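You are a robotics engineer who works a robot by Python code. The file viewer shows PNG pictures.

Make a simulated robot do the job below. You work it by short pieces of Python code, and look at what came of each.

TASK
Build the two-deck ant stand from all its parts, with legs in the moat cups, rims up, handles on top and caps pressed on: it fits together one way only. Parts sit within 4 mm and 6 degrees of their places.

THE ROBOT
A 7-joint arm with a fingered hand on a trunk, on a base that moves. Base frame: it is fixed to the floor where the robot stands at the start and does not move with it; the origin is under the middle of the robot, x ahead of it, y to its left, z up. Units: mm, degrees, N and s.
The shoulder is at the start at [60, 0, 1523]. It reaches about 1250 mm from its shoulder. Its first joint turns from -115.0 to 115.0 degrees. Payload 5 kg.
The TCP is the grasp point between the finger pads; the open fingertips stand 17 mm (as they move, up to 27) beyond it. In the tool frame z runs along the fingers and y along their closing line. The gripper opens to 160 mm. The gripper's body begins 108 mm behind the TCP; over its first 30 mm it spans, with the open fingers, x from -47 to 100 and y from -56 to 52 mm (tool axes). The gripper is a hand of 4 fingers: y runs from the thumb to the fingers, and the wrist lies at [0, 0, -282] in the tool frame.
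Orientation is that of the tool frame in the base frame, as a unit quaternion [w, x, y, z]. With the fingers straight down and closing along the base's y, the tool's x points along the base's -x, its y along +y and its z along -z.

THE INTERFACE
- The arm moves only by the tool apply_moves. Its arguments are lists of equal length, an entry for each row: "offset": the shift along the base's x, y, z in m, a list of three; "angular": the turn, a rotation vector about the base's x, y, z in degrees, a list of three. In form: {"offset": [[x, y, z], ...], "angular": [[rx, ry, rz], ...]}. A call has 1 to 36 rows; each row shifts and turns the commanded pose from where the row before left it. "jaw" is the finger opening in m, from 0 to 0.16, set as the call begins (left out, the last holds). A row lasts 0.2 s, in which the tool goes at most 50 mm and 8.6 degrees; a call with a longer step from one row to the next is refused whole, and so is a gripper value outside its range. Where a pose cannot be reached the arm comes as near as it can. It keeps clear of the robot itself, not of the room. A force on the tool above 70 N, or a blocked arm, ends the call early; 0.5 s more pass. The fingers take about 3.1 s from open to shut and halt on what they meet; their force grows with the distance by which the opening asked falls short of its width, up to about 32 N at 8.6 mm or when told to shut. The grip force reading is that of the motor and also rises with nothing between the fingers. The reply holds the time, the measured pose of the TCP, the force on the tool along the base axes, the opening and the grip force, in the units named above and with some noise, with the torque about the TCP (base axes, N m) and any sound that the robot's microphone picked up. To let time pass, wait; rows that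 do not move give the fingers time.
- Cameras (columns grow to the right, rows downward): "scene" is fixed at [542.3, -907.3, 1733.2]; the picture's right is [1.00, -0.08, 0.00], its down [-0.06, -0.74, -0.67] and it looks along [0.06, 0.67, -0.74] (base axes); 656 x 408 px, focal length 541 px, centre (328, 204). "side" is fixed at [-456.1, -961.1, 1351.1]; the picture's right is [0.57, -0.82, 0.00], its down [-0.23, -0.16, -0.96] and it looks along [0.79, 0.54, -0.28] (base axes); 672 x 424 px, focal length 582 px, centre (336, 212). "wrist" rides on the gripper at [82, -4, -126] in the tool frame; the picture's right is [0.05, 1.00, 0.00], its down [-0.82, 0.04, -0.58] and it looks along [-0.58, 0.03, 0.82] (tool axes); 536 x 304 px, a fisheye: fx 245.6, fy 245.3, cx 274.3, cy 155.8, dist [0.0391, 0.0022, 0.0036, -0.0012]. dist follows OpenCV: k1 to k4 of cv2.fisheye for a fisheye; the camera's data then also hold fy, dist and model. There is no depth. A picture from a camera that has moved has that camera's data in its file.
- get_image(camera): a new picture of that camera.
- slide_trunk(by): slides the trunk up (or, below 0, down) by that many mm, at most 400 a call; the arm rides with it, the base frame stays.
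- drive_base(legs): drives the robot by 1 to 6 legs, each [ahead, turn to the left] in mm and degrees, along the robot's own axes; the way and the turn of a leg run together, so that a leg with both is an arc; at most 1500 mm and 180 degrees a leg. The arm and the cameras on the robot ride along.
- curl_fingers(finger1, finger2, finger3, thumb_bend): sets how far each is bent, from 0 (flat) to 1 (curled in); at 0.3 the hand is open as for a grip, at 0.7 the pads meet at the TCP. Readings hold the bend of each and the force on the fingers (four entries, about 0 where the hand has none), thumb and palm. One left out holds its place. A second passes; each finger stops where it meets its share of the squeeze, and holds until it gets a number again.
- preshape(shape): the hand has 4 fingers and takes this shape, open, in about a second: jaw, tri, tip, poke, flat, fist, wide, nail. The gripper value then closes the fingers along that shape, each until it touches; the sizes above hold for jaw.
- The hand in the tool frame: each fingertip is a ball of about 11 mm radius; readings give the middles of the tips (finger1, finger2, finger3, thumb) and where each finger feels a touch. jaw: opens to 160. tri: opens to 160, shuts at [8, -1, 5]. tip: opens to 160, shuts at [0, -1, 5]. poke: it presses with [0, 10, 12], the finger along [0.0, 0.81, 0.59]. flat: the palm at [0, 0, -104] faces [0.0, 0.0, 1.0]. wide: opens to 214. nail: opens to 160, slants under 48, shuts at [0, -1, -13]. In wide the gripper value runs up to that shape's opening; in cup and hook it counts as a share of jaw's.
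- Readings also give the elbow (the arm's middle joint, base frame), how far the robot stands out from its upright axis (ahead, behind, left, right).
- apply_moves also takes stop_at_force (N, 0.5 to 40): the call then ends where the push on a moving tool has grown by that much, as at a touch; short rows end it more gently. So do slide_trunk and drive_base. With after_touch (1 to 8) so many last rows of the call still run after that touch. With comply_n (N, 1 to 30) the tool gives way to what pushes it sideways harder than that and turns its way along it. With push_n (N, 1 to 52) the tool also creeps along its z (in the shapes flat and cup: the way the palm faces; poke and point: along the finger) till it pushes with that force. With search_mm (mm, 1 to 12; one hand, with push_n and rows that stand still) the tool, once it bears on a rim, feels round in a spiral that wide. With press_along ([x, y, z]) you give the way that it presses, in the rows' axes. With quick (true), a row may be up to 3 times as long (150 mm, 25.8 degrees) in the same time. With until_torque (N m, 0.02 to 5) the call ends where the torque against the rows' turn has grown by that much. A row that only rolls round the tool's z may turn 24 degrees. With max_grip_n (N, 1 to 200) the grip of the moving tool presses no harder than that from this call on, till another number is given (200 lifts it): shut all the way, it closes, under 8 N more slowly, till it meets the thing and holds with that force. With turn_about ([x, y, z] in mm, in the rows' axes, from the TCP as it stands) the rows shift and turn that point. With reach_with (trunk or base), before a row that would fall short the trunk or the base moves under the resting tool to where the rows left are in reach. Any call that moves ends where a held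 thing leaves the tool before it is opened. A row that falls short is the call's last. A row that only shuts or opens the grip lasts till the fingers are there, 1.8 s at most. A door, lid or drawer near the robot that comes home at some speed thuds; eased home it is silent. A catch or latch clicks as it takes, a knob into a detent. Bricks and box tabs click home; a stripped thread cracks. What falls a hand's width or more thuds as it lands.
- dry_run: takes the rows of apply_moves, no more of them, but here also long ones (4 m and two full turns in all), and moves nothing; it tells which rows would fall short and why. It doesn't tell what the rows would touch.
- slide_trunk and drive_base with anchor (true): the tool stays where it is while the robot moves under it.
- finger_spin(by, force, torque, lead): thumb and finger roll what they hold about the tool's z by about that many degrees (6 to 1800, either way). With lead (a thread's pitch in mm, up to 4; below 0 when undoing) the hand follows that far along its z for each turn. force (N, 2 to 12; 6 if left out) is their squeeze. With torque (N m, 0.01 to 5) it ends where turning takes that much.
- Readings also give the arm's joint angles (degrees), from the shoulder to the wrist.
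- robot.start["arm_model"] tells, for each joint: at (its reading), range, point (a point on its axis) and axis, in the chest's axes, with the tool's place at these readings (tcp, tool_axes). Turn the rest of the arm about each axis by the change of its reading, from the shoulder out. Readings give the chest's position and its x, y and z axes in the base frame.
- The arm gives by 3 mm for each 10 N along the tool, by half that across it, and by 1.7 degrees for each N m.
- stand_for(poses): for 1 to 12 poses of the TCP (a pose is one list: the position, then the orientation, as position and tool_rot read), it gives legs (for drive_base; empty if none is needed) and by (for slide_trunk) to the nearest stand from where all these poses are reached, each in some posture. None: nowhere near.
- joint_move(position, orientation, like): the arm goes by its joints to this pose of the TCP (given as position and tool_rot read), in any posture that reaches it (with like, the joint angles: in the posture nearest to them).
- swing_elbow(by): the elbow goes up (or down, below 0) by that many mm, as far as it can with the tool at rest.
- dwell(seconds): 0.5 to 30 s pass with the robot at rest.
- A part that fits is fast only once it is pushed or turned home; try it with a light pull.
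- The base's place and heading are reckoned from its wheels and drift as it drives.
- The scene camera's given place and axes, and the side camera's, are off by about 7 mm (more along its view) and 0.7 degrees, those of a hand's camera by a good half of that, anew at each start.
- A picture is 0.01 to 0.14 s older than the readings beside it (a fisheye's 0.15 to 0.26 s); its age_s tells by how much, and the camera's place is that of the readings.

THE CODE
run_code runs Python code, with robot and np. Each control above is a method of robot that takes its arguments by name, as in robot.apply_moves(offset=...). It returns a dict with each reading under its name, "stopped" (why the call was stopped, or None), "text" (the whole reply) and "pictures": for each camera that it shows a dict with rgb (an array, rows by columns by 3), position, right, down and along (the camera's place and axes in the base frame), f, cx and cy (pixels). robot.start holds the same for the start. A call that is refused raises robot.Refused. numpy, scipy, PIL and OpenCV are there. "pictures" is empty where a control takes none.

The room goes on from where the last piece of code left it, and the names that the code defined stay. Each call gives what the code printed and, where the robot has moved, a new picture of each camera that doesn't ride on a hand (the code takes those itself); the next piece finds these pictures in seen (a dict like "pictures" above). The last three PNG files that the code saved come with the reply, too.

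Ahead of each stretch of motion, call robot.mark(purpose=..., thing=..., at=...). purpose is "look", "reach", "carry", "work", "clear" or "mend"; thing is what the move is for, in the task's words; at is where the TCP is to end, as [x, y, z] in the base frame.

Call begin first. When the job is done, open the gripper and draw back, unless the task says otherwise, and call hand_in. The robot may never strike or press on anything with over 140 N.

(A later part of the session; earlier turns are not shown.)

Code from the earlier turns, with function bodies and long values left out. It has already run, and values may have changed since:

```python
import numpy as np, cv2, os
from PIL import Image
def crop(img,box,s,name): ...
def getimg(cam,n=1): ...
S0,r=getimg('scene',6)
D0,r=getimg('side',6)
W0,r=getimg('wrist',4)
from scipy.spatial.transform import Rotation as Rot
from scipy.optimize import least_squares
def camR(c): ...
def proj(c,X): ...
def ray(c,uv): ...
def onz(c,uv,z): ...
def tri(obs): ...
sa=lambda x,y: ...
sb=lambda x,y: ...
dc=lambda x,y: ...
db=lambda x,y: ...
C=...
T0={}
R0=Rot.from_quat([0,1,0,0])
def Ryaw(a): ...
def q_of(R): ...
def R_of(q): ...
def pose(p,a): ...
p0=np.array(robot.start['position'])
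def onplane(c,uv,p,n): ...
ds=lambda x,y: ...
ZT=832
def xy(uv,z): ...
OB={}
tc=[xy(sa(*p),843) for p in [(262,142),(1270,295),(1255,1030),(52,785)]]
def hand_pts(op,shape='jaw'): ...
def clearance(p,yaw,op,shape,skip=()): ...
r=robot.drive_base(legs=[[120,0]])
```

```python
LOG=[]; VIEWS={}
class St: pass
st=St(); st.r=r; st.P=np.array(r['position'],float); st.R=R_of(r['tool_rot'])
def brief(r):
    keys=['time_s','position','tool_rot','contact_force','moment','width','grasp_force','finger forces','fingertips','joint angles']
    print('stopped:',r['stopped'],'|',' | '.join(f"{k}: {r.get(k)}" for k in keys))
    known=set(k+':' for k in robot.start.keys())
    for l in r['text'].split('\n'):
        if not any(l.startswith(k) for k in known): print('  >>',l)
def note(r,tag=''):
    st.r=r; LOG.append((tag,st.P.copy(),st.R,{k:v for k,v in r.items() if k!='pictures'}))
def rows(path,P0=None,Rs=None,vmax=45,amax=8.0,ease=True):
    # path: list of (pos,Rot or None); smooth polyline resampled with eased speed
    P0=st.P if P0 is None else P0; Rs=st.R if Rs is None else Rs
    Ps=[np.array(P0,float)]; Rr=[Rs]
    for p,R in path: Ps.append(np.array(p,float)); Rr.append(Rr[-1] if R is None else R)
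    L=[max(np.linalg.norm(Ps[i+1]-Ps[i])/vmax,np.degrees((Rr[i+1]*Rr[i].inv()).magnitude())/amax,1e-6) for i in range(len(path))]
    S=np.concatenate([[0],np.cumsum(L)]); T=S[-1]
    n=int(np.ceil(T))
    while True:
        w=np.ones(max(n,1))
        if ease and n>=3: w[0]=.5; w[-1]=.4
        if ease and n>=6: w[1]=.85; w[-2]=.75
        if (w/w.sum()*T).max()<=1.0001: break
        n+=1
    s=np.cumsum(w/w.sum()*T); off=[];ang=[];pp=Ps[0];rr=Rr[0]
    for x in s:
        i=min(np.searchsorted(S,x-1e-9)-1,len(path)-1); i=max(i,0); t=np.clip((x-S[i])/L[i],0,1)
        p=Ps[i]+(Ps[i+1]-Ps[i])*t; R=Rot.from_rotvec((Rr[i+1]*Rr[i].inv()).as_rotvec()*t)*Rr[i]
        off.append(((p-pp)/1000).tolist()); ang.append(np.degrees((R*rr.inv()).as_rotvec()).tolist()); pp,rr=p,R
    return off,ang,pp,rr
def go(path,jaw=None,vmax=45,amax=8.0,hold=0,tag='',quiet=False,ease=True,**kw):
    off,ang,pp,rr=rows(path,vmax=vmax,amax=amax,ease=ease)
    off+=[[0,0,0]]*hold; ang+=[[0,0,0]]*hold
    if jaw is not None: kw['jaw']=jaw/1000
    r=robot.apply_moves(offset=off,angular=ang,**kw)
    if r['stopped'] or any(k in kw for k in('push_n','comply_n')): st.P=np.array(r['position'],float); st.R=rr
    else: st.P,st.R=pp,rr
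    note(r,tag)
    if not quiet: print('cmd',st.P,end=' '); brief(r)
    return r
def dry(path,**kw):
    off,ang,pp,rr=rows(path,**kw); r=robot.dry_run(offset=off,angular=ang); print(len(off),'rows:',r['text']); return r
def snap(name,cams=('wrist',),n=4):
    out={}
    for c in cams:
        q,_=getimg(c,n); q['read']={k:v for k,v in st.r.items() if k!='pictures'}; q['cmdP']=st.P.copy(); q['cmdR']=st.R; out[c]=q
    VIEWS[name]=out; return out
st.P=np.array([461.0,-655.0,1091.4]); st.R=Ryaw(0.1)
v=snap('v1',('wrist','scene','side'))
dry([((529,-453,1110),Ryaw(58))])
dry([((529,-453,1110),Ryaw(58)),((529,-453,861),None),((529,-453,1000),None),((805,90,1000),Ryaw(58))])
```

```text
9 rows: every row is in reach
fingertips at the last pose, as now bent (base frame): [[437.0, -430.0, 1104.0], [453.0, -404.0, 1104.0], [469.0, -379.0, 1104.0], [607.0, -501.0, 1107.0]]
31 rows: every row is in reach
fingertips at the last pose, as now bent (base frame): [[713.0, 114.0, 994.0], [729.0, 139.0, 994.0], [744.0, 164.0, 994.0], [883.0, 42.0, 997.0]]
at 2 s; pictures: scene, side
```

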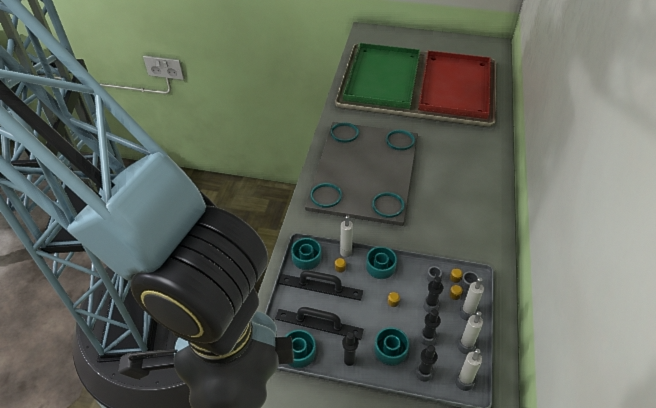

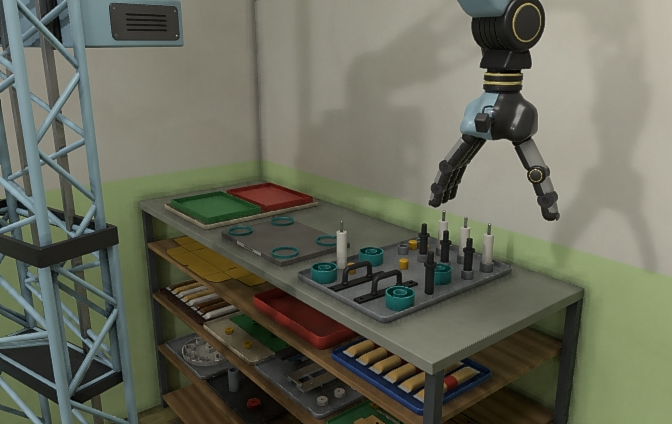

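```python
r=go([((529,-453,1092),Ryaw(58))],jaw=76)
v=snap('v2',('wrist','scene','side'))
r=robot.slide_trunk(by=-120); st.P=st.P+[0,0,-120]; note(r); brief(r); print(r['chest position'],r['elbow'])
v=snap('v3',('wrist','scene','side'))
for i,n in enumerate(['v1','v2','v3']): crop(VIEWS[n]['wrist']['rgb'],(0,0,536,304),3,'abc'[i]+'.png')
```

```text
cmd [ 529. -453. 1092.] stopped: None | time_s: 3.9 | position: [528.2, -453.2, 1093.4] | tool_rot: [0.001, -0.485, 0.874, -0.001] | contact_force: [0.3, 0.3, 0.2] | moment: [-0.02, 0.03, -0.04] | width: 67.3 | grasp_force: 0.1 | finger forces: [0.1, 0.0, 0.0, 0.0, 0.1, 0.0] | fingertips: [[30.4, 43.6, 5.7], [-0.5, 44.1, 5.6], [-30.2, 43.7, 5.7], [0.2, -45.4, 3.0]] | joint angles: [84.0, 59.6, 38.8, 115.0, 107.6, -34.5, 39.0]
  >> joints allow a turn about the tool's z of: [170.0, -210.0]
stopped: None | time_s: 6.1 | position: [528.5, -452.3, 973.3] | tool_rot: [0.0, -0.484, 0.875, -0.002] | contact_force: [0.3, 0.6, 0.2] | moment: [-0.01, 0.01, 0.03] | width: 74.7 | grasp_force: 0.0 | finger forces: [0.1, 0.1, 0.0, 0.0, 0.0, 0.0] | fingertips: [[29.9, 48.1, 6.6], [0.3, 48.5, 6.2], [-29.8, 48.1, 6.3], [-0.3, -49.3, 4.2]] | joint angles: [84.6, 60.0, 39.4, 115.0, 107.0, -35.0, 39.3]
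[119.3, 1.5, 1404.5] [251.1, -443.4, 1629.3]
at 6 s; pictures: scene, side, a.png, b.png, c.png
```

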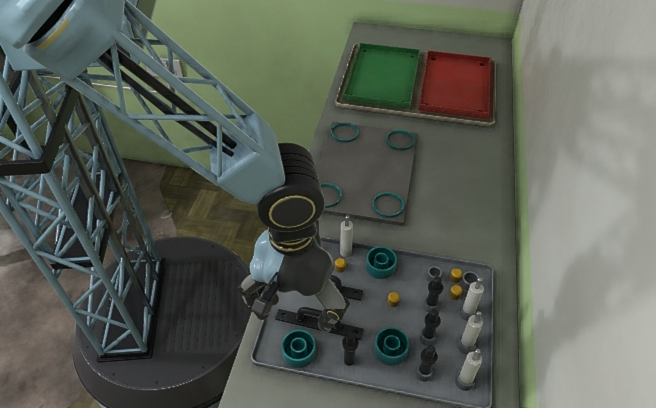

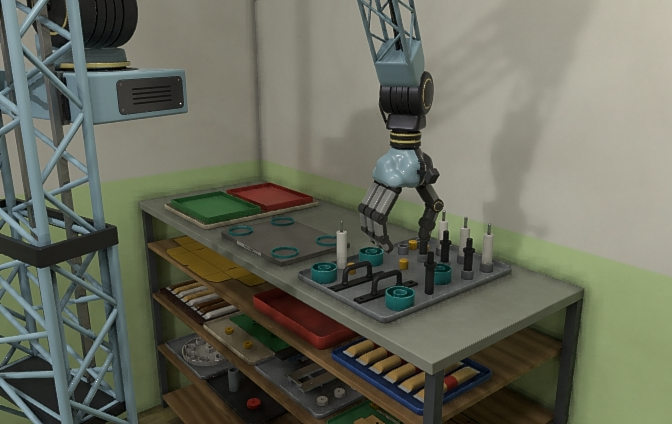

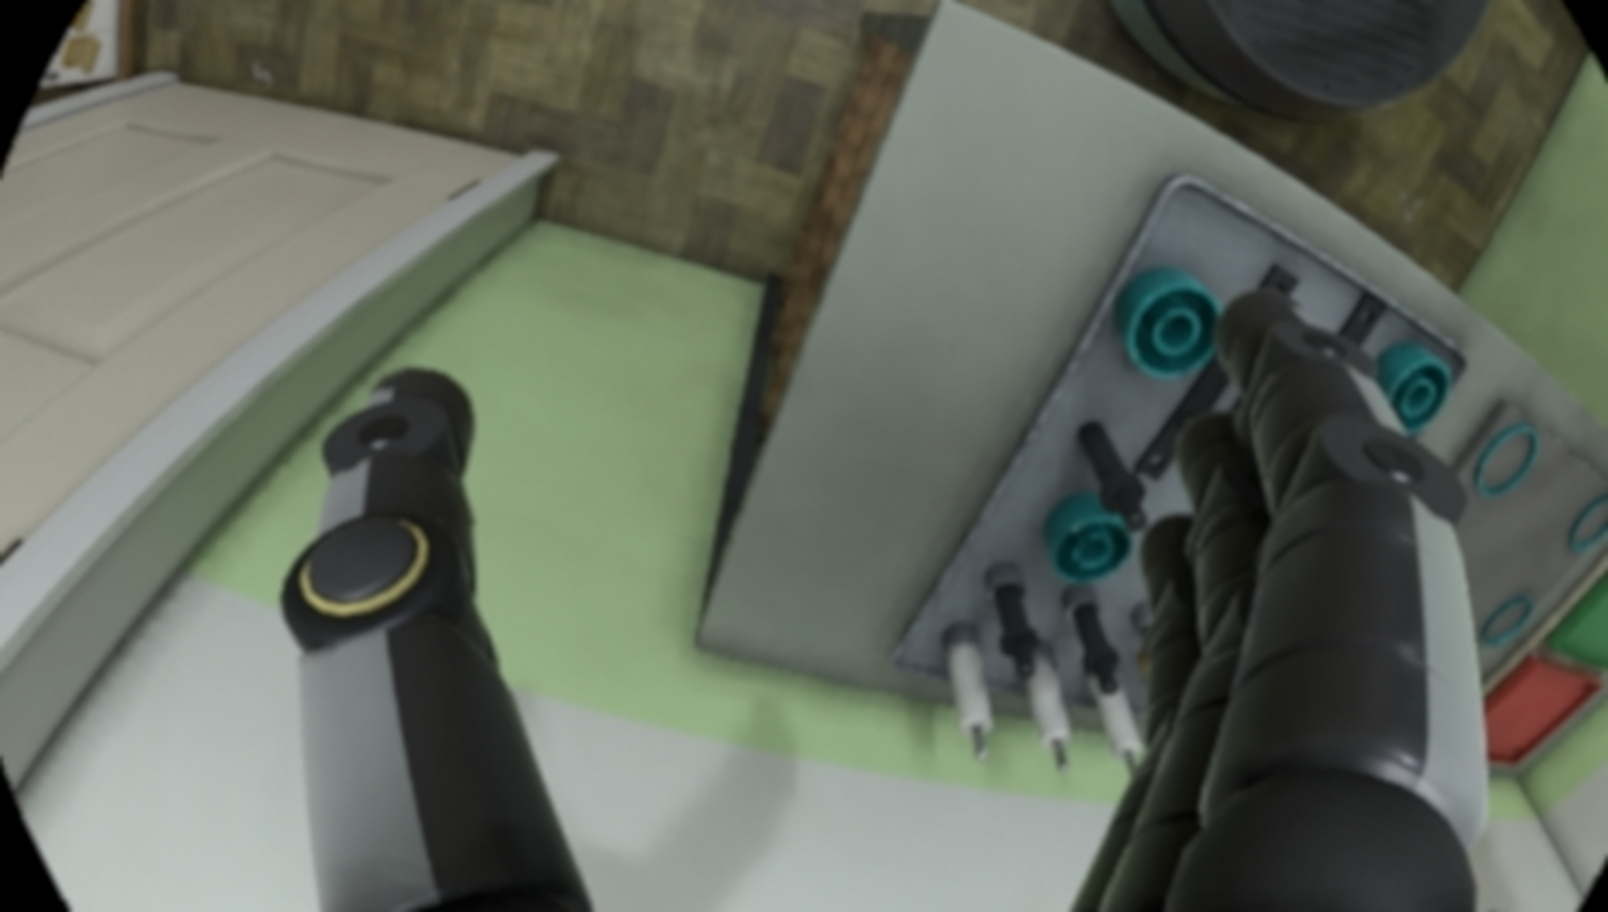

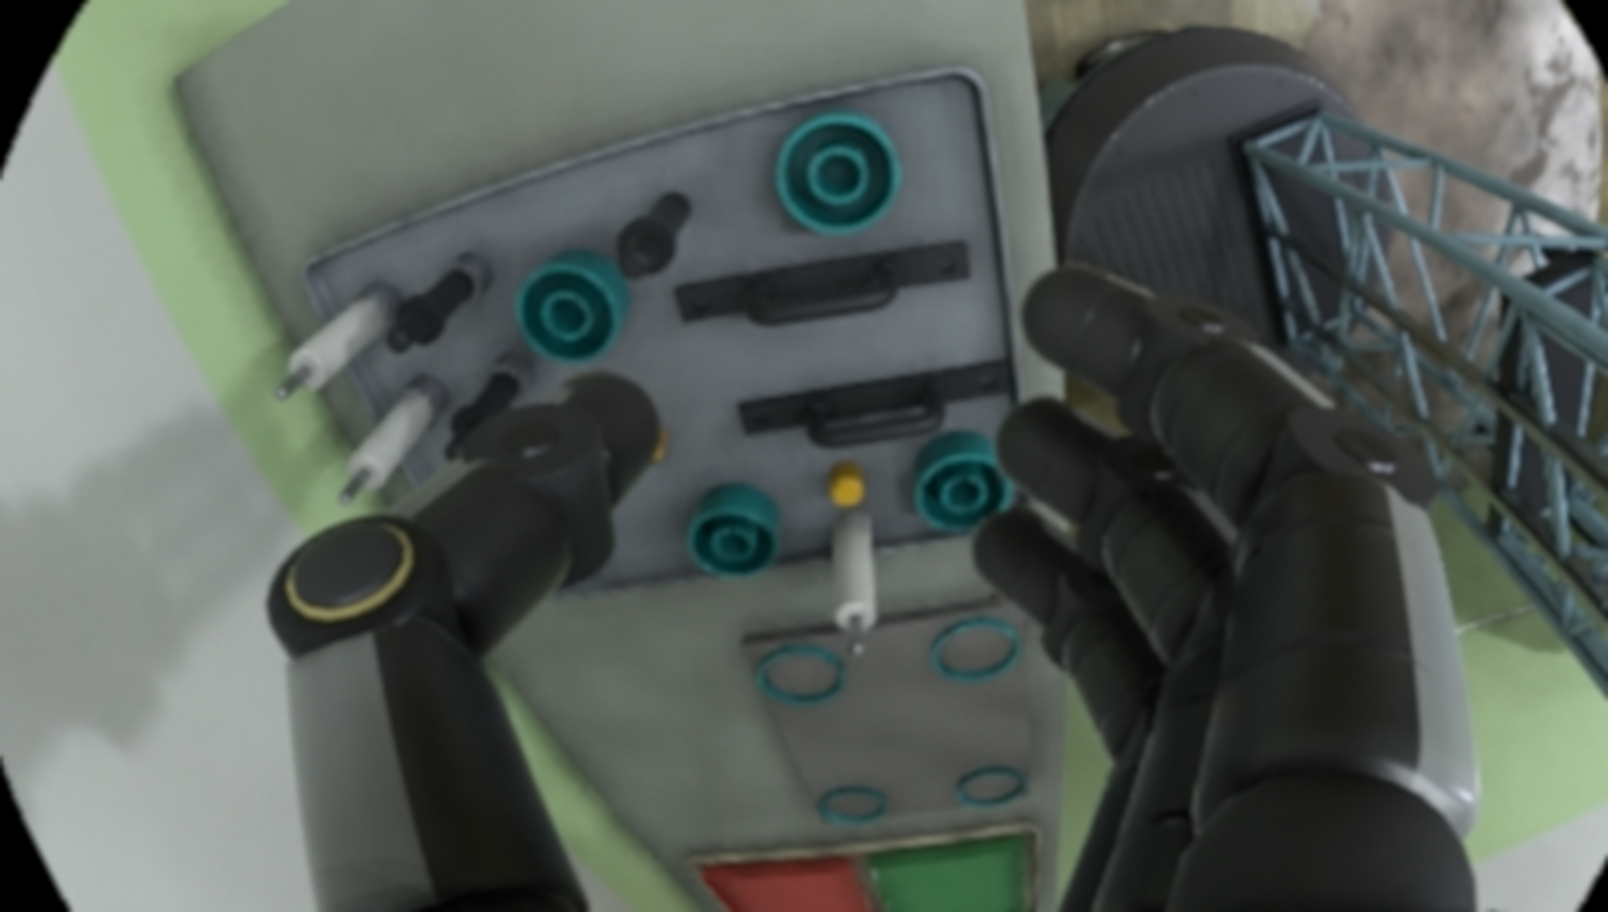

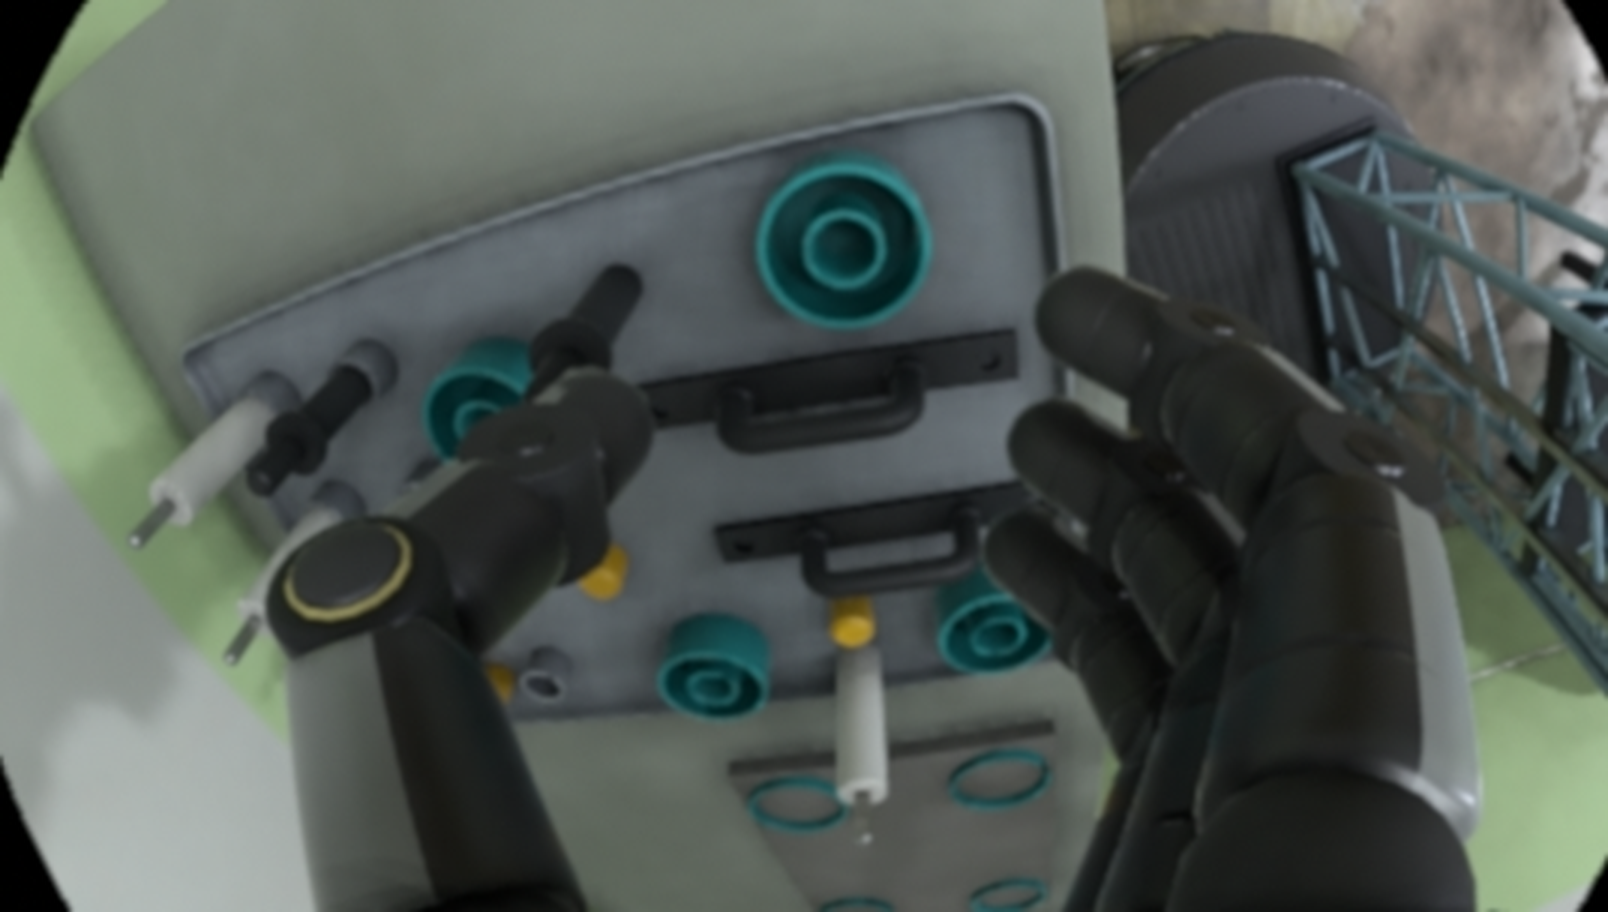

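```python
np.set_printoptions(precision=2,suppress=True,linewidth=160)
for n in ['v1','v2','v3']:
    c=VIEWS[n]['wrist']; rd=c['read']; Rt=R_of(rd['tool_rot'])
    print(n,Rt.inv().apply(c['position']-rd['position']),np.round(Rt.inv().apply(np.array([c['right'],c['down'],c['along']])),4).tolist(),c['age_s'], c['position'])
print(R0.inv().apply(W0['position']-p0),np.round(R0.inv().apply(np.array([W0['right'],W0['down'],W0['along']])),4).tolist())
```

```text
v1 [  81.86   -4.04 -124.34] [[0.0515, 0.9987, -0.0007], [-0.8151, 0.0417, -0.5776], [-0.5769, 0.0303, 0.8163]] 0.201 [ 380.4 -659.4 1215.9]
v2 [  79.15   -4.03 -123.65] [[0.0497, 0.9987, 0.0001], [-0.8165, 0.0406, -0.5758], [-0.5751, 0.0284, 0.8175]] 0.204 [ 489.4 -522.4 1217. ]
v3 [  80.76   -6.44 -123.52] [[0.0508, 0.9987, 0.0008], [-0.8149, 0.042, -0.578], [-0.5775, 0.0288, 0.816]] 0.198 [ 490.8 -523.7 1097. ]
[  81.6   -4.  -124.6] [[0.0515, 0.9986, 0.0012], [-0.816, 0.0428, -0.5766], [-0.5759, 0.0288, 0.8171]]
at 6 s; pictures: none, as the robot has not moved
```

```python
w3=lambda x,y:(x/3,y/3)
VIEWS['v0']={'scene':S0,'side':D0}
OBS=[]  # (view,cam,point,uv,sigma)
for k,(a,b) in C.items():
    OBS.append(('v0','scene',k,a,.5)); OBS.append(('v0','side',k,b,.5))
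OBS+= [('v0','scene','h1a',sa(232,373),.5),('v0','scene','h1b',sa(578,442),.5)]
Wp={'v1':dict(cupC=(1177,328),cupD=(1091,547),cupA=(1417,395),post3=(981,754),post2=(1061,764),ringNR=(1505,459),ringFL=(1507,621)),
'v2':dict(cupC=(838,175),cupD=(568,316),cupB=(732,543),cupA=(964,492),capA=(847,489),postF=(857,650),post3=(281,393),post2=(346,497),ringFR=(801,674),ringNR=(975,649),ringFL=(852,804),ringNL=(991,786),h2a=(953,263),h2b=(701,303),h1a=(990,381),h1b=(762,416)),
'v3':dict(cupC=(844,248),cupB=(713,687),cupA=(997,634),capA=(853,627),capB=(601,580),postF=(865,838),post3=(135,541),post2=(231,659),ringFR=(798,804),ringNR=(1000,779),h2a=(991,360),h1b=(744,545),leg3=(262,479),holdL=(544,684))}
for v,d in Wp.items():
    for k,p in d.items(): OBS.append((v,'wrist',k,w3(*p),.6))
MNT_P=np.array([82,-4,-125.0]); MNT_R=camR(dict(right=[0.0509,0.9987,0.0003],down=[-0.8156,0.0418,-0.577],along=[-0.5763,0.0291,0.8167]))
def toolpose_from_cam(c):
    Rt=Rot.from_matrix(camR(c).T@MNT_R); return c['position']-Rt.apply(MNT_P),Rt
def mkcam(c,pos,Rm):
    d={k:c[k] for k in('f','cx','cy','fy','dist','model') if k in c}; d.update(position=np.array(pos),right=Rm[0],down=Rm[1],along=Rm[2]); 
    for k in('rgb','f32'):
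        if k in c: d[k]=c[k]
    return d
def fixcam(c,e): return mkcam(c,c['position']+e[:3],camR(c)@Rot.from_rotvec(np.radians(e[3:6])).as_matrix().T)
def wristcam(c,P,Rt,e):
    Rm=MNT_R@Rot.from_rotvec(np.radians(e[3:6])).as_matrix().T
    return mkcam(c,P+Rt.apply(MNT_P+e[:3]),Rm@Rt.as_matrix().T)
def viewpose(v):
    c=VIEWS[v]['wrist']; P1,R1=toolpose_from_cam(c); rd=c['read']
    return (P1+np.array(rd['position']))/2, Rot.concatenate([R1,R_of(rd['tool_rot'])]).mean()
CAL=dict(scene=np.zeros(6),side=np.zeros(6),wrist=np.zeros(6)); PT=dict(T0); PT['h1a']=np.array([511,-296,837.]);PT['h1b']=np.array([644,-340,837.]); VD={}
def BA(OBS,extra=None):
    names=sorted({o[2] for o in OBS}); vs=sorted({o[0] for o in OBS if o[1]=='wrist'})
    x0=np.concatenate([CAL['scene'],CAL['side'],CAL['wrist']]+[VD.get(v,np.zeros(6)) for v in vs]+[PT[n] for n in names])
    vp={v:viewpose(v) for v in vs}
    grp={}
    for o in OBS: grp.setdefault((o[0] if o[1]=='wrist' else None,o[1]),[]).append(o)
    def unpack(x):
        cal=dict(scene=x[:6],side=x[6:12],wrist=x[12:18]); vd={v:x[18+6*i:24+6*i] for i,v in enumerate(vs)}
        b=18+6*len(vs); return cal,vd,{n:x[b+3*i:b+3*i+3] for i,n in enumerate(names)}
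    def res(x,det=False):
        cal,vd,pt=unpack(x); R=[];D=[]
        for (v,cn),L in grp.items():
            if cn=='wrist': c=wristcam(VIEWS[v]['wrist'],vp[v][0]+vd[v][:3],Rot.from_rotvec(np.radians(vd[v][3:]))*vp[v][1],cal['wrist'])
            else: c=fixcam(VIEWS['v0'][cn],cal[cn])
            e=proj(c,[pt[o[2]] for o in L])-np.array([o[3] for o in L]); R.append((e/np.array([o[4] for o in L])[:,None]).ravel()); D+=[(o[:3],ee) for o,ee in zip(L,e)]
        if det: return D
        R+=[cal['scene']/[7,7,7,.7,.7,.7],cal['side']/[7,7,7,.7,.7,.7],cal['wrist']/[3,3,3,.4,.4,.4]]+[vd[v]/[.7,.7,.7,.1,.1,.1] for v in vs]
        if extra: R.append(extra(cal,vd,pt))
        return np.concatenate(R)
    s=least_squares(res,x0,loss='soft_l1',f_scale=2,x_scale='jac')
    cal,vd,pt=unpack(s.x); CAL.update(cal); VD.update(vd); PT.update(pt)
    cov=np.linalg.inv(s.jac.T@s.jac); sd=np.sqrt(np.diag(cov))
    return res(s.x,True),unpack(sd)
D,sd=BA(OBS)
print(CAL,VD,sd[0])
for k in PT: print(k,PT[k],sd[2][k])
print([(d[0],d[1].round(1).tolist()) for d in D if np.linalg.norm(d[1])>0.8])
```

```text
{'scene': array([ 1.55, -0.97,  0.32, -0.22,  0.33,  0.17]), 'side': array([-1.9 , -5.16, -1.41, -0.19,  0.43, -0.13]), 'wrist': array([ 2.17, -1.51, -0.19,  0.34, -0.01,  0.07])} {'v1': array([-0.18,  0.09,  0.07, -0.01, -0.  ,  0.04]), 'v2': array([ 0.14, -0.36, -0.52, -0.03,  0.  , -0.05]), 'v3': array([ 0.05,  0.33,  0.45,  0.02, -0.01,  0.01])} {'scene': array([5.04, 3.68, 4.61, 0.2 , 0.27, 0.28]), 'side': array([5.48, 5.14, 5.13, 0.19, 0.24, 0.27]), 'wrist': array([1.63, 1.78, 2.79, 0.16, 0.18, 0.27])}
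postF [ 631.46 -236.48  939.5 ] [2.57 2.88 3.65]
post1 [ 846.34 -400.36  939.37] [3.45 3.07 4.05]
post2 [ 827.04 -465.53  938.95] [3.2  2.69 3.69]
post3 [ 807.03 -531.52  939.45] [3.05 2.56 3.61]
leg1 [ 780.21 -378.02  918.8 ] [3.09 2.91 3.98]
leg2 [ 758.91 -445.58  919.4 ] [2.91 2.63 3.86]
leg3 [ 739.88 -511.11  917.75] [2.76 2.36 3.62]
legF [ 612.11 -475.66  918.01] [2.25 2.16 3.6 ]
cupA [ 549.51 -243.56  851.52] [2.25 2.66 3.9 ]
cupB [ 698.17 -279.43  853.24] [2.83 2.89 4.1 ]
cupC [ 524.52 -453.54  853.46] [1.79 1.74 3.7 ]
cupD [ 689.77 -462.25  853.06] [2.55 2.27 3.91]
capA [ 615.13 -275.46  844.6 ] [2.46 2.75 4.1 ]
capB [ 709.63 -363.05  844.09] [2.79 2.62 4.08]
capC [ 840.92 -319.52  845.18] [3.58 3.3  4.46]
ringNL [665.44 125.12 840.29] [4.02 5.33 4.91]
ringFL [800.06  85.39 840.47] [4.48 5.47 4.97]
ringNR [602.28 -84.67 839.48] [2.91 3.64 4.25]
ringFR [ 736.75 -125.76  840.2 ] [3.42 3.86 4.45]
g1 [750.34 512.8  848.36] [6.12 9.28 6.26]
g2 [921.59 462.47 848.46] [6.88 9.51 6.47]
g3 [851.2  217.34 849.65] [5.37 6.92 5.66]
g4 [677.23 268.24 847.7 ] [4.72 6.63 5.4 ]
r1 [946.01 457.04 846.37] [7.03 9.57 6.51]
r2 [1116.16  404.53  848.47] [ 8.26 10.1   6.9 ]
r3 [1041.1   156.07  850.2 ] [6.51 7.26 5.99]
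r4 [868.75 204.05 850.15] [5.39 6.71 5.56]
h2a [ 496.94 -375.27  828.44] [1.84 1.99 3.84]
h2b [ 629.66 -423.55  830.67] [2.3  2.2  3.95]
boardNR [ 554.11 -111.05  832.71] [2.86 3.46 4.31]
boardNL [639.02 174.27 832.7 ] [4.19 5.68 5.11]
holdL [ 799.53 -313.27  843.66] [3.34 3.08 4.26]
h1a [ 505.6  -294.63  825.87] [ 2.1   9.61 15.11]
h1b [ 638.67 -342.6   832.6 ] [2.59 2.93 4.85]
[(('v0', 'scene', 'leg3'), [-0.2, 0.8]), (('v2', 'wrist', 'h2a'), [-1.2, 0.4]), (('v3', 'wrist', 'capA'), [0.0, 1.0]), (('v3', 'wrist', 'leg3'), [-0.0, 0.9])]
at 6 s; pictures: none, as the robot has not moved
```

```python
from scipy.ndimage import map_coordinates, gaussian_filter, gaussian_filter1d
def getcam(v,cn):
    c=VIEWS[v][cn]
    if cn!='wrist': return fixcam(c,CAL[cn])
    P,Rt=truepose(v); return wristcam(c,P,Rt,CAL['wrist'])
def truepose(v):
    P,Rt=viewpose(v); d=VD.get(v,np.zeros(6)); return P+d[:3],Rot.from_rotvec(np.radians(d[3:]))*Rt
def toolcam(v): return wristcam(VIEWS[v]['wrist'],np.zeros(3),Rot.identity(),CAL['wrist'])
def circ(c,r,n=72,a0=0,a1=360,R=None):
    a=np.radians(np.linspace(a0,a1,n)); L=np.stack([r*np.cos(a),r*np.sin(a),0*a],1)
    return np.array(c)+(L if R is None else R.apply(L))
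def sph_sil(cam,c,r,n=72):
    d=np.array(c)-cam['position']; L=np.linalg.norm(d); d/=L
    a=np.cross(d,[0.3,0.5,0.8]); a/=np.linalg.norm(a); b=np.cross(d,a); t=np.linspace(0,2*np.pi,n)
    rr=r*np.sqrt(1-(r/L)**2); return np.array(c)-d*r*r/L+rr*(np.outer(np.cos(t),a)+np.outer(np.sin(t),b))
def show(cam,curves,box,s,name,gamma=1.0,pts=(),col=(255,60,60)):
    x0,y0,x1,y1=[int(round(b)) for b in box]; img=cam['rgb']
    if gamma!=1: img=(255*(img/255.)**gamma).astype(np.uint8)
    im=np.array(Image.fromarray(img).crop((x0,y0,x1,y1)).resize((int((x1-x0)*s),int((y1-y0)*s)),Image.BICUBIC))
    for X in curves:
        uv=(proj(cam,X)-[x0,y0])*s-0.5
        cv2.polylines(im,[np.round(uv*16).astype(np.int32)],False,col,1,cv2.LINE_AA,4)
    for p in pts:
        q=(np.array(p)-[x0,y0])*s-0.5; cv2.circle(im,tuple(np.round(q*16).astype(int)),24,(255,255,0),-1,cv2.LINE_AA,4)
    if name: Image.fromarray(im).save(name)
    return im
def sheet(ims,name,ncol=None):
    ncol=ncol or len(ims); h=max(i.shape[0] for i in ims); w=max(i.shape[1] for i in ims); nr=-(-len(ims)//ncol)
    S=np.zeros((nr*h,ncol*w,3),np.uint8)
    for k,i in enumerate(ims): S[(k//ncol)*h:(k//ncol)*h+i.shape[0],(k%ncol)*w:(k%ncol)*w+i.shape[1]]=i
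    Image.fromarray(S).save(name)
c=toolcam('v3'); tips=VIEWS['v3']['wrist']['read']['fingertips']
show(c,[sph_sil(c,t,11) for t in tips],(150,60,420,220),6,'a.png',.7)
ims=[]
for v in ['v1','v2','v3']:
  for cn in ['side','scene']:
    if v=='v1' and cn=='scene': continue
    c=getcam(v,cn); P,Rt=truepose(v); tp=[P+Rt.apply(t) for t in VIEWS[v]['wrist']['read']['fingertips']]
    m=proj(c,np.mean(tp,0))[0]
    ims.append(show(c,[sph_sil(c,t,11) for t in tp],(m[0]-55,m[1]-45,m[0]+95 if v=='v1' else m[0]+65,m[1]+25),5,None,.7))
sheet(ims,'b.png',2)
```

```text
at 6 s; pictures: a.png, b.png
```

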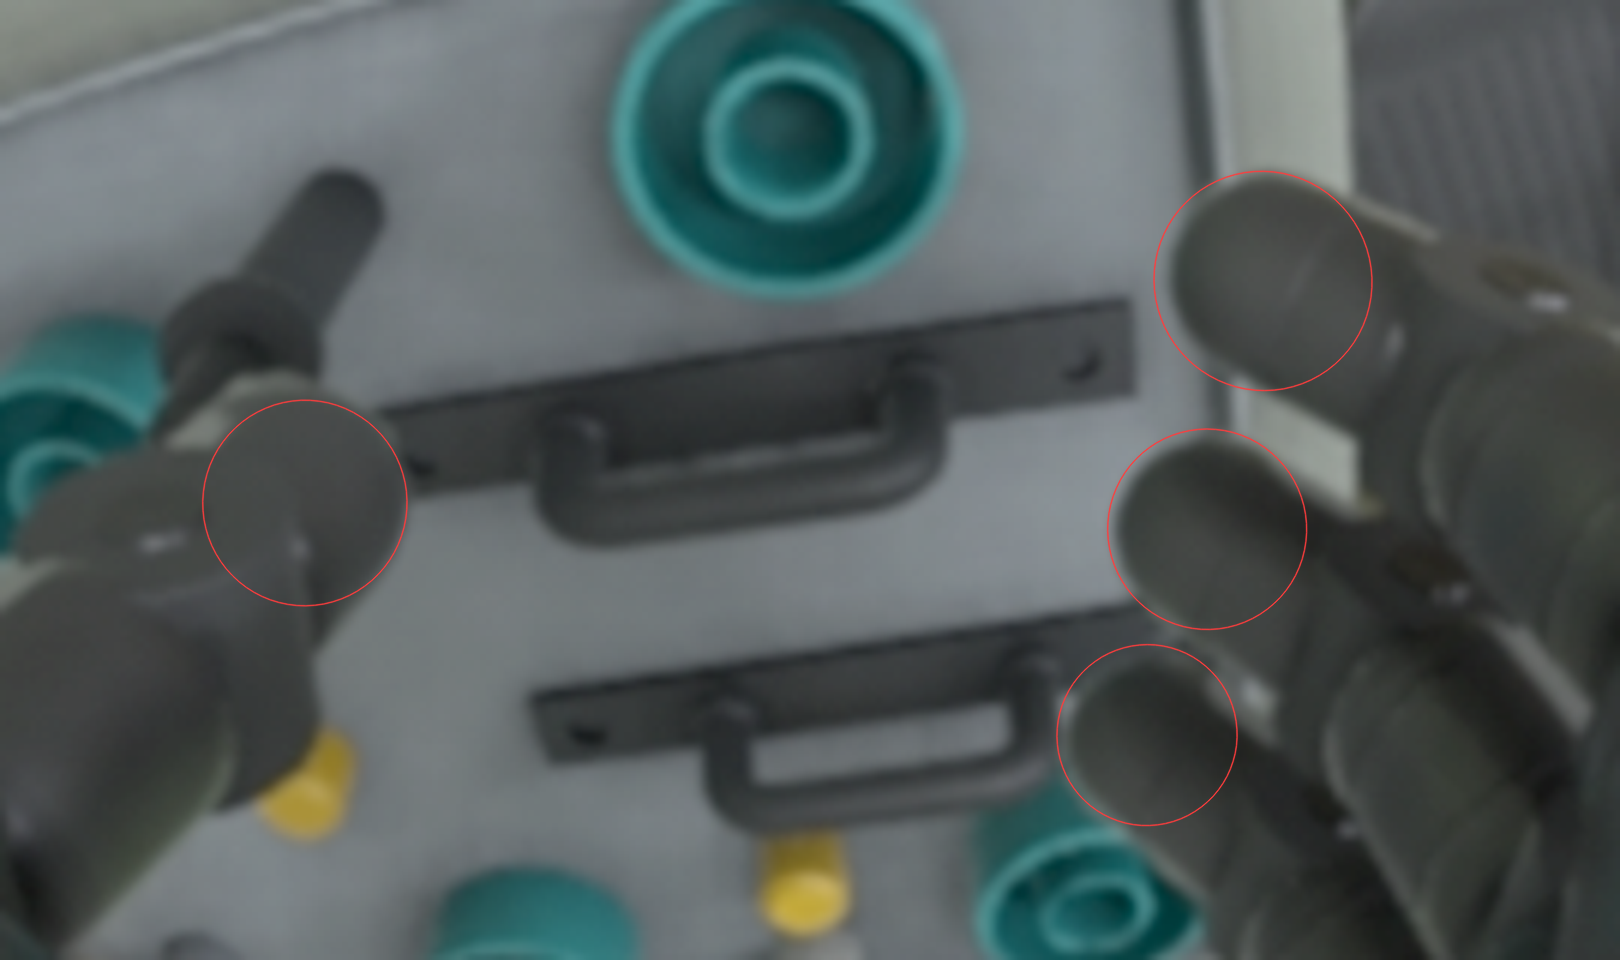

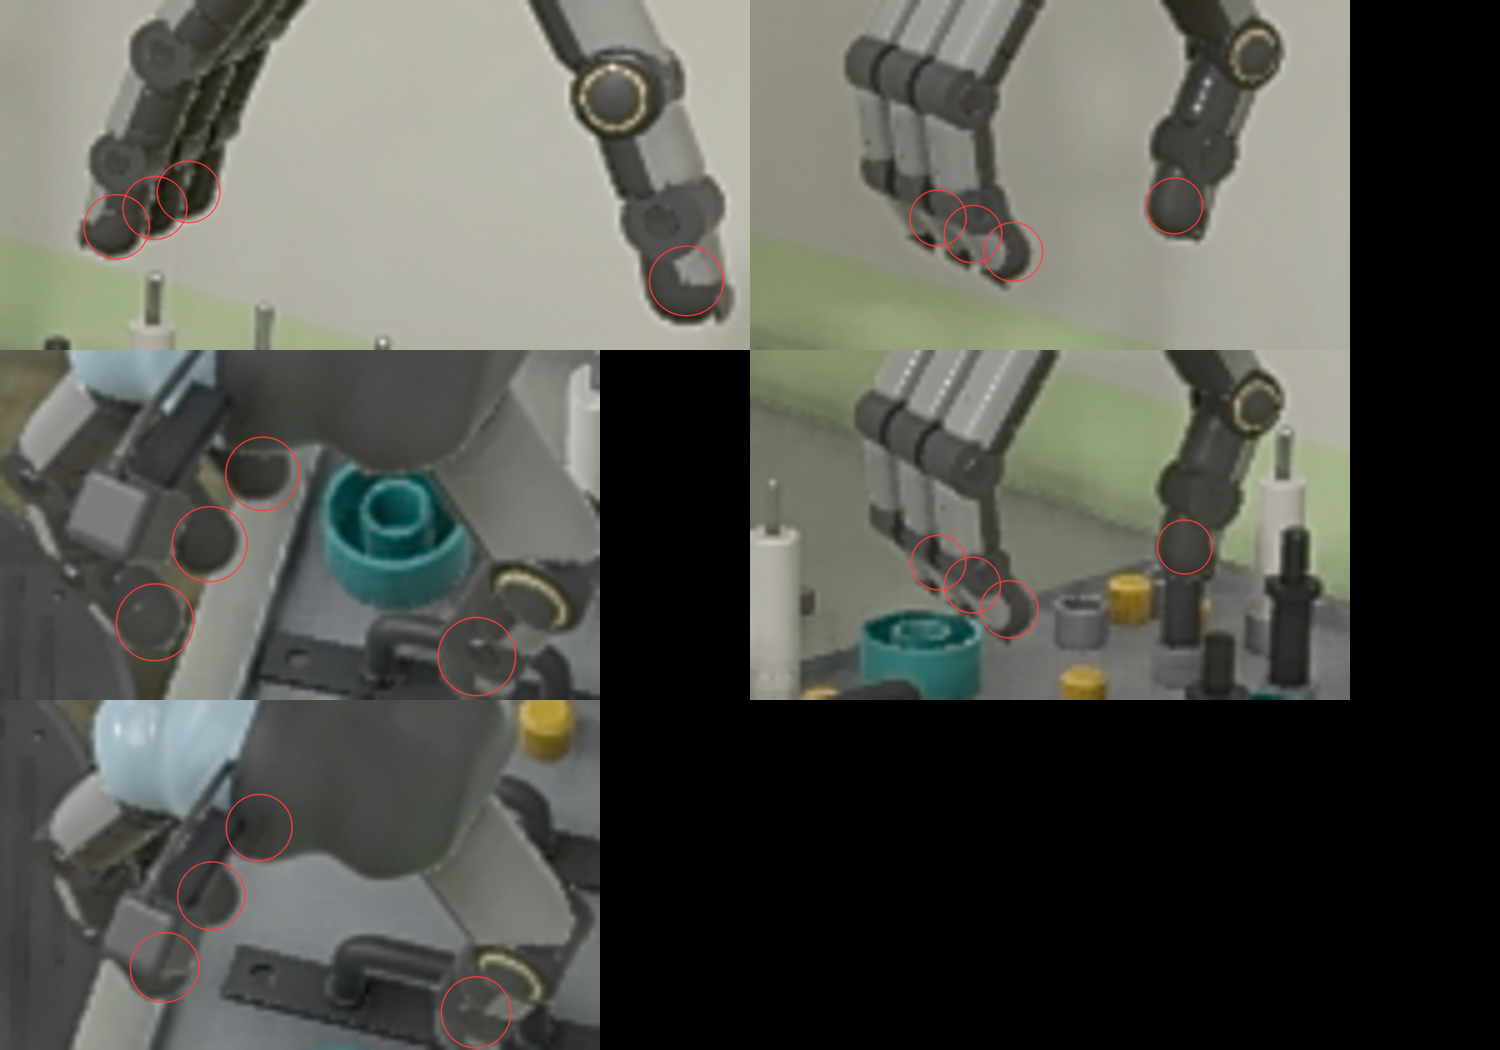

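```python
def chan(cam,kind):
    f=cam['f32']
    if kind=='gray': return f.mean(2)
    if kind=='teal': return (f[...,1]+f[...,2])/2-f[...,0]
    if kind=='gb': return (f[...,1]+f[...,2])/2
    if kind=='yellow': return (f[...,0]+f[...,1])/2-f[...,2]
    if kind=='red': return f[...,0]-f[...,1]
    if kind=='green': return f[...,1]-f[...,0]
    if kind=='R': return f[...,0]
def profile(I,uv,nrm,rng,step=.1):
    t=np.arange(-rng,rng+1e-6,step); Q=uv[:,None,:]+nrm[:,None,:]*t[None,:,None]
    return t,map_coordinates(I,[Q[...,1]-.5,Q[...,0]-.5],order=3,mode='nearest')
def normals(uv,ctr=None):
    T=np.gradient(uv,axis=0); N=np.stack([T[:,1],-T[:,0]],1); N/=np.linalg.norm(N,axis=1)[:,None]+1e-12
    if ctr is not None: N*=np.sign(((uv-ctr)*N).sum(1))[:,None]
    return N
def find(I,uv,N,rng,mode,thr):
    # mode +1: brighter along N, -1: darker along N, 0: either, 'ridge'
    t,Pf=profile(I,uv,N,rng+1.0)
    if mode=='ridge': G=-gaussian_filter1d(Pf,7,axis=1,order=2,mode='nearest')*100
    else:
        G=gaussian_filter1d(Pf,4,axis=1,order=1,mode='nearest')*10; G=np.abs(G) if mode==0 else G*mode
    m=np.abs(t)<=rng; G=G[:,m]; t=t[m]; j=G.argmax(1); g=G.max(1)
    ok=(g>thr)&(j>0)&(j<len(t)-1)&(uv[:,0]>2)&(uv[:,1]>2)&(uv[:,0]<I.shape[1]-2)&(uv[:,1]<I.shape[0]-2)
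    return uv+N*t[j][:,None],ok,g
def rays(c,uv):
    uv=np.atleast_2d(uv)
    if c.get('model')=='fisheye':
        x=(uv[:,0]-c['cx'])/c['f']; y=(uv[:,1]-c['cy'])/c['fy']; td=np.hypot(x,y)+1e-12; th=td.copy(); k=c['dist']
        for i in range(12): th=td/(1+k[0]*th**2+k[1]*th**4+k[2]*th**6+k[3]*th**8)
        d=np.stack([x/td*np.sin(th),y/td*np.sin(th),np.cos(th)],1)
    else:
        d=np.stack([(uv[:,0]-c['cx'])/c['f'],(uv[:,1]-c['cy'])/c['f'],np.ones(len(uv))],1); d/=np.linalg.norm(d,axis=1)[:,None]
    return d@camR(c)
BALL=[]
def balledges(v,cn,i,a0,a1,rng=3,thr=6):
    tip=np.array(VIEWS[v]['wrist']['read']['fingertips'][i]); c=getcam(v,cn); P,Rt=truepose(v); X=P+Rt.apply(tip)
    uv=proj(c,sph_sil(c,X,11.8 if i==3 else 9.8,49)); m=proj(c,X)[0]; N=normals(uv,m)
    a=np.degrees(np.arctan2(-N[:,1],N[:,0])); sel=((a-a0)%360)<=((a1-a0)%360)
    q,ok,g=find(chan(c,'gray'),uv,N,rng,1,thr); q=q[ok&sel]
    if len(q): BALL.append((v,cn,i,tip,q))
    return q
VIEWS['v0w']={'wrist':dict(W0,read={k:v for k,v in robot.start.items() if k!='pictures'}),'side':D0,'scene':S0}
Q={}
for v in ['v2','v3']:
    Q[v]=np.concatenate([balledges(v,'wrist',0,80,240),balledges(v,'wrist',1,70,230),balledges(v,'wrist',2,90,220),balledges(v,'wrist',3,-30,70)])
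Q['v1']=np.concatenate([balledges('v1','wrist',0,90,200),balledges('v1','wrist',1,70,190),balledges('v1','wrist',2,90,190),balledges('v1','wrist',3,-20,80)])
Q['s1']=np.concatenate([balledges('v1','side',0,235,320,2),balledges('v1','side',2,270,360,2),balledges('v1','side',3,180,290,2)])
Q['s2']=np.concatenate([balledges('v2','side',0,290,30,2),balledges('v2','side',3,160,250,2)])
Q['s3']=np.concatenate([balledges('v3','side',0,290,30,2),balledges('v3','side',3,160,230,2)])
Q['c2']=np.concatenate([balledges('v2','scene',1,270,100,2.5),balledges('v2','scene',2,250,360,2.5)])
Q['c3']=np.concatenate([balledges('v3','scene',0,200,300,2.5),balledges('v3','scene',1,300,20,2.5)])
ims=[show(getcam(v,'wrist'),[],(110,70,450,220),4,None,.7,Q[v]) for v in ['v1','v2','v3']]
sheet(ims,'a.png',1)
ims=[]
for v,cn,k in [('v1','side','s1'),('v2','side','s2'),('v3','side','s3'),('v2','scene','c2'),('v3','scene','c3')]:
    m=Q[k].mean(0); ims.append(show(getcam(v,cn),[],(m[0]-70,m[1]-30,m[0]+80,m[1]+30),5,None,.7,Q[k]))
sheet(ims,'b.png',2)
```

```text
at 6 s; pictures: a.png, b.png
```

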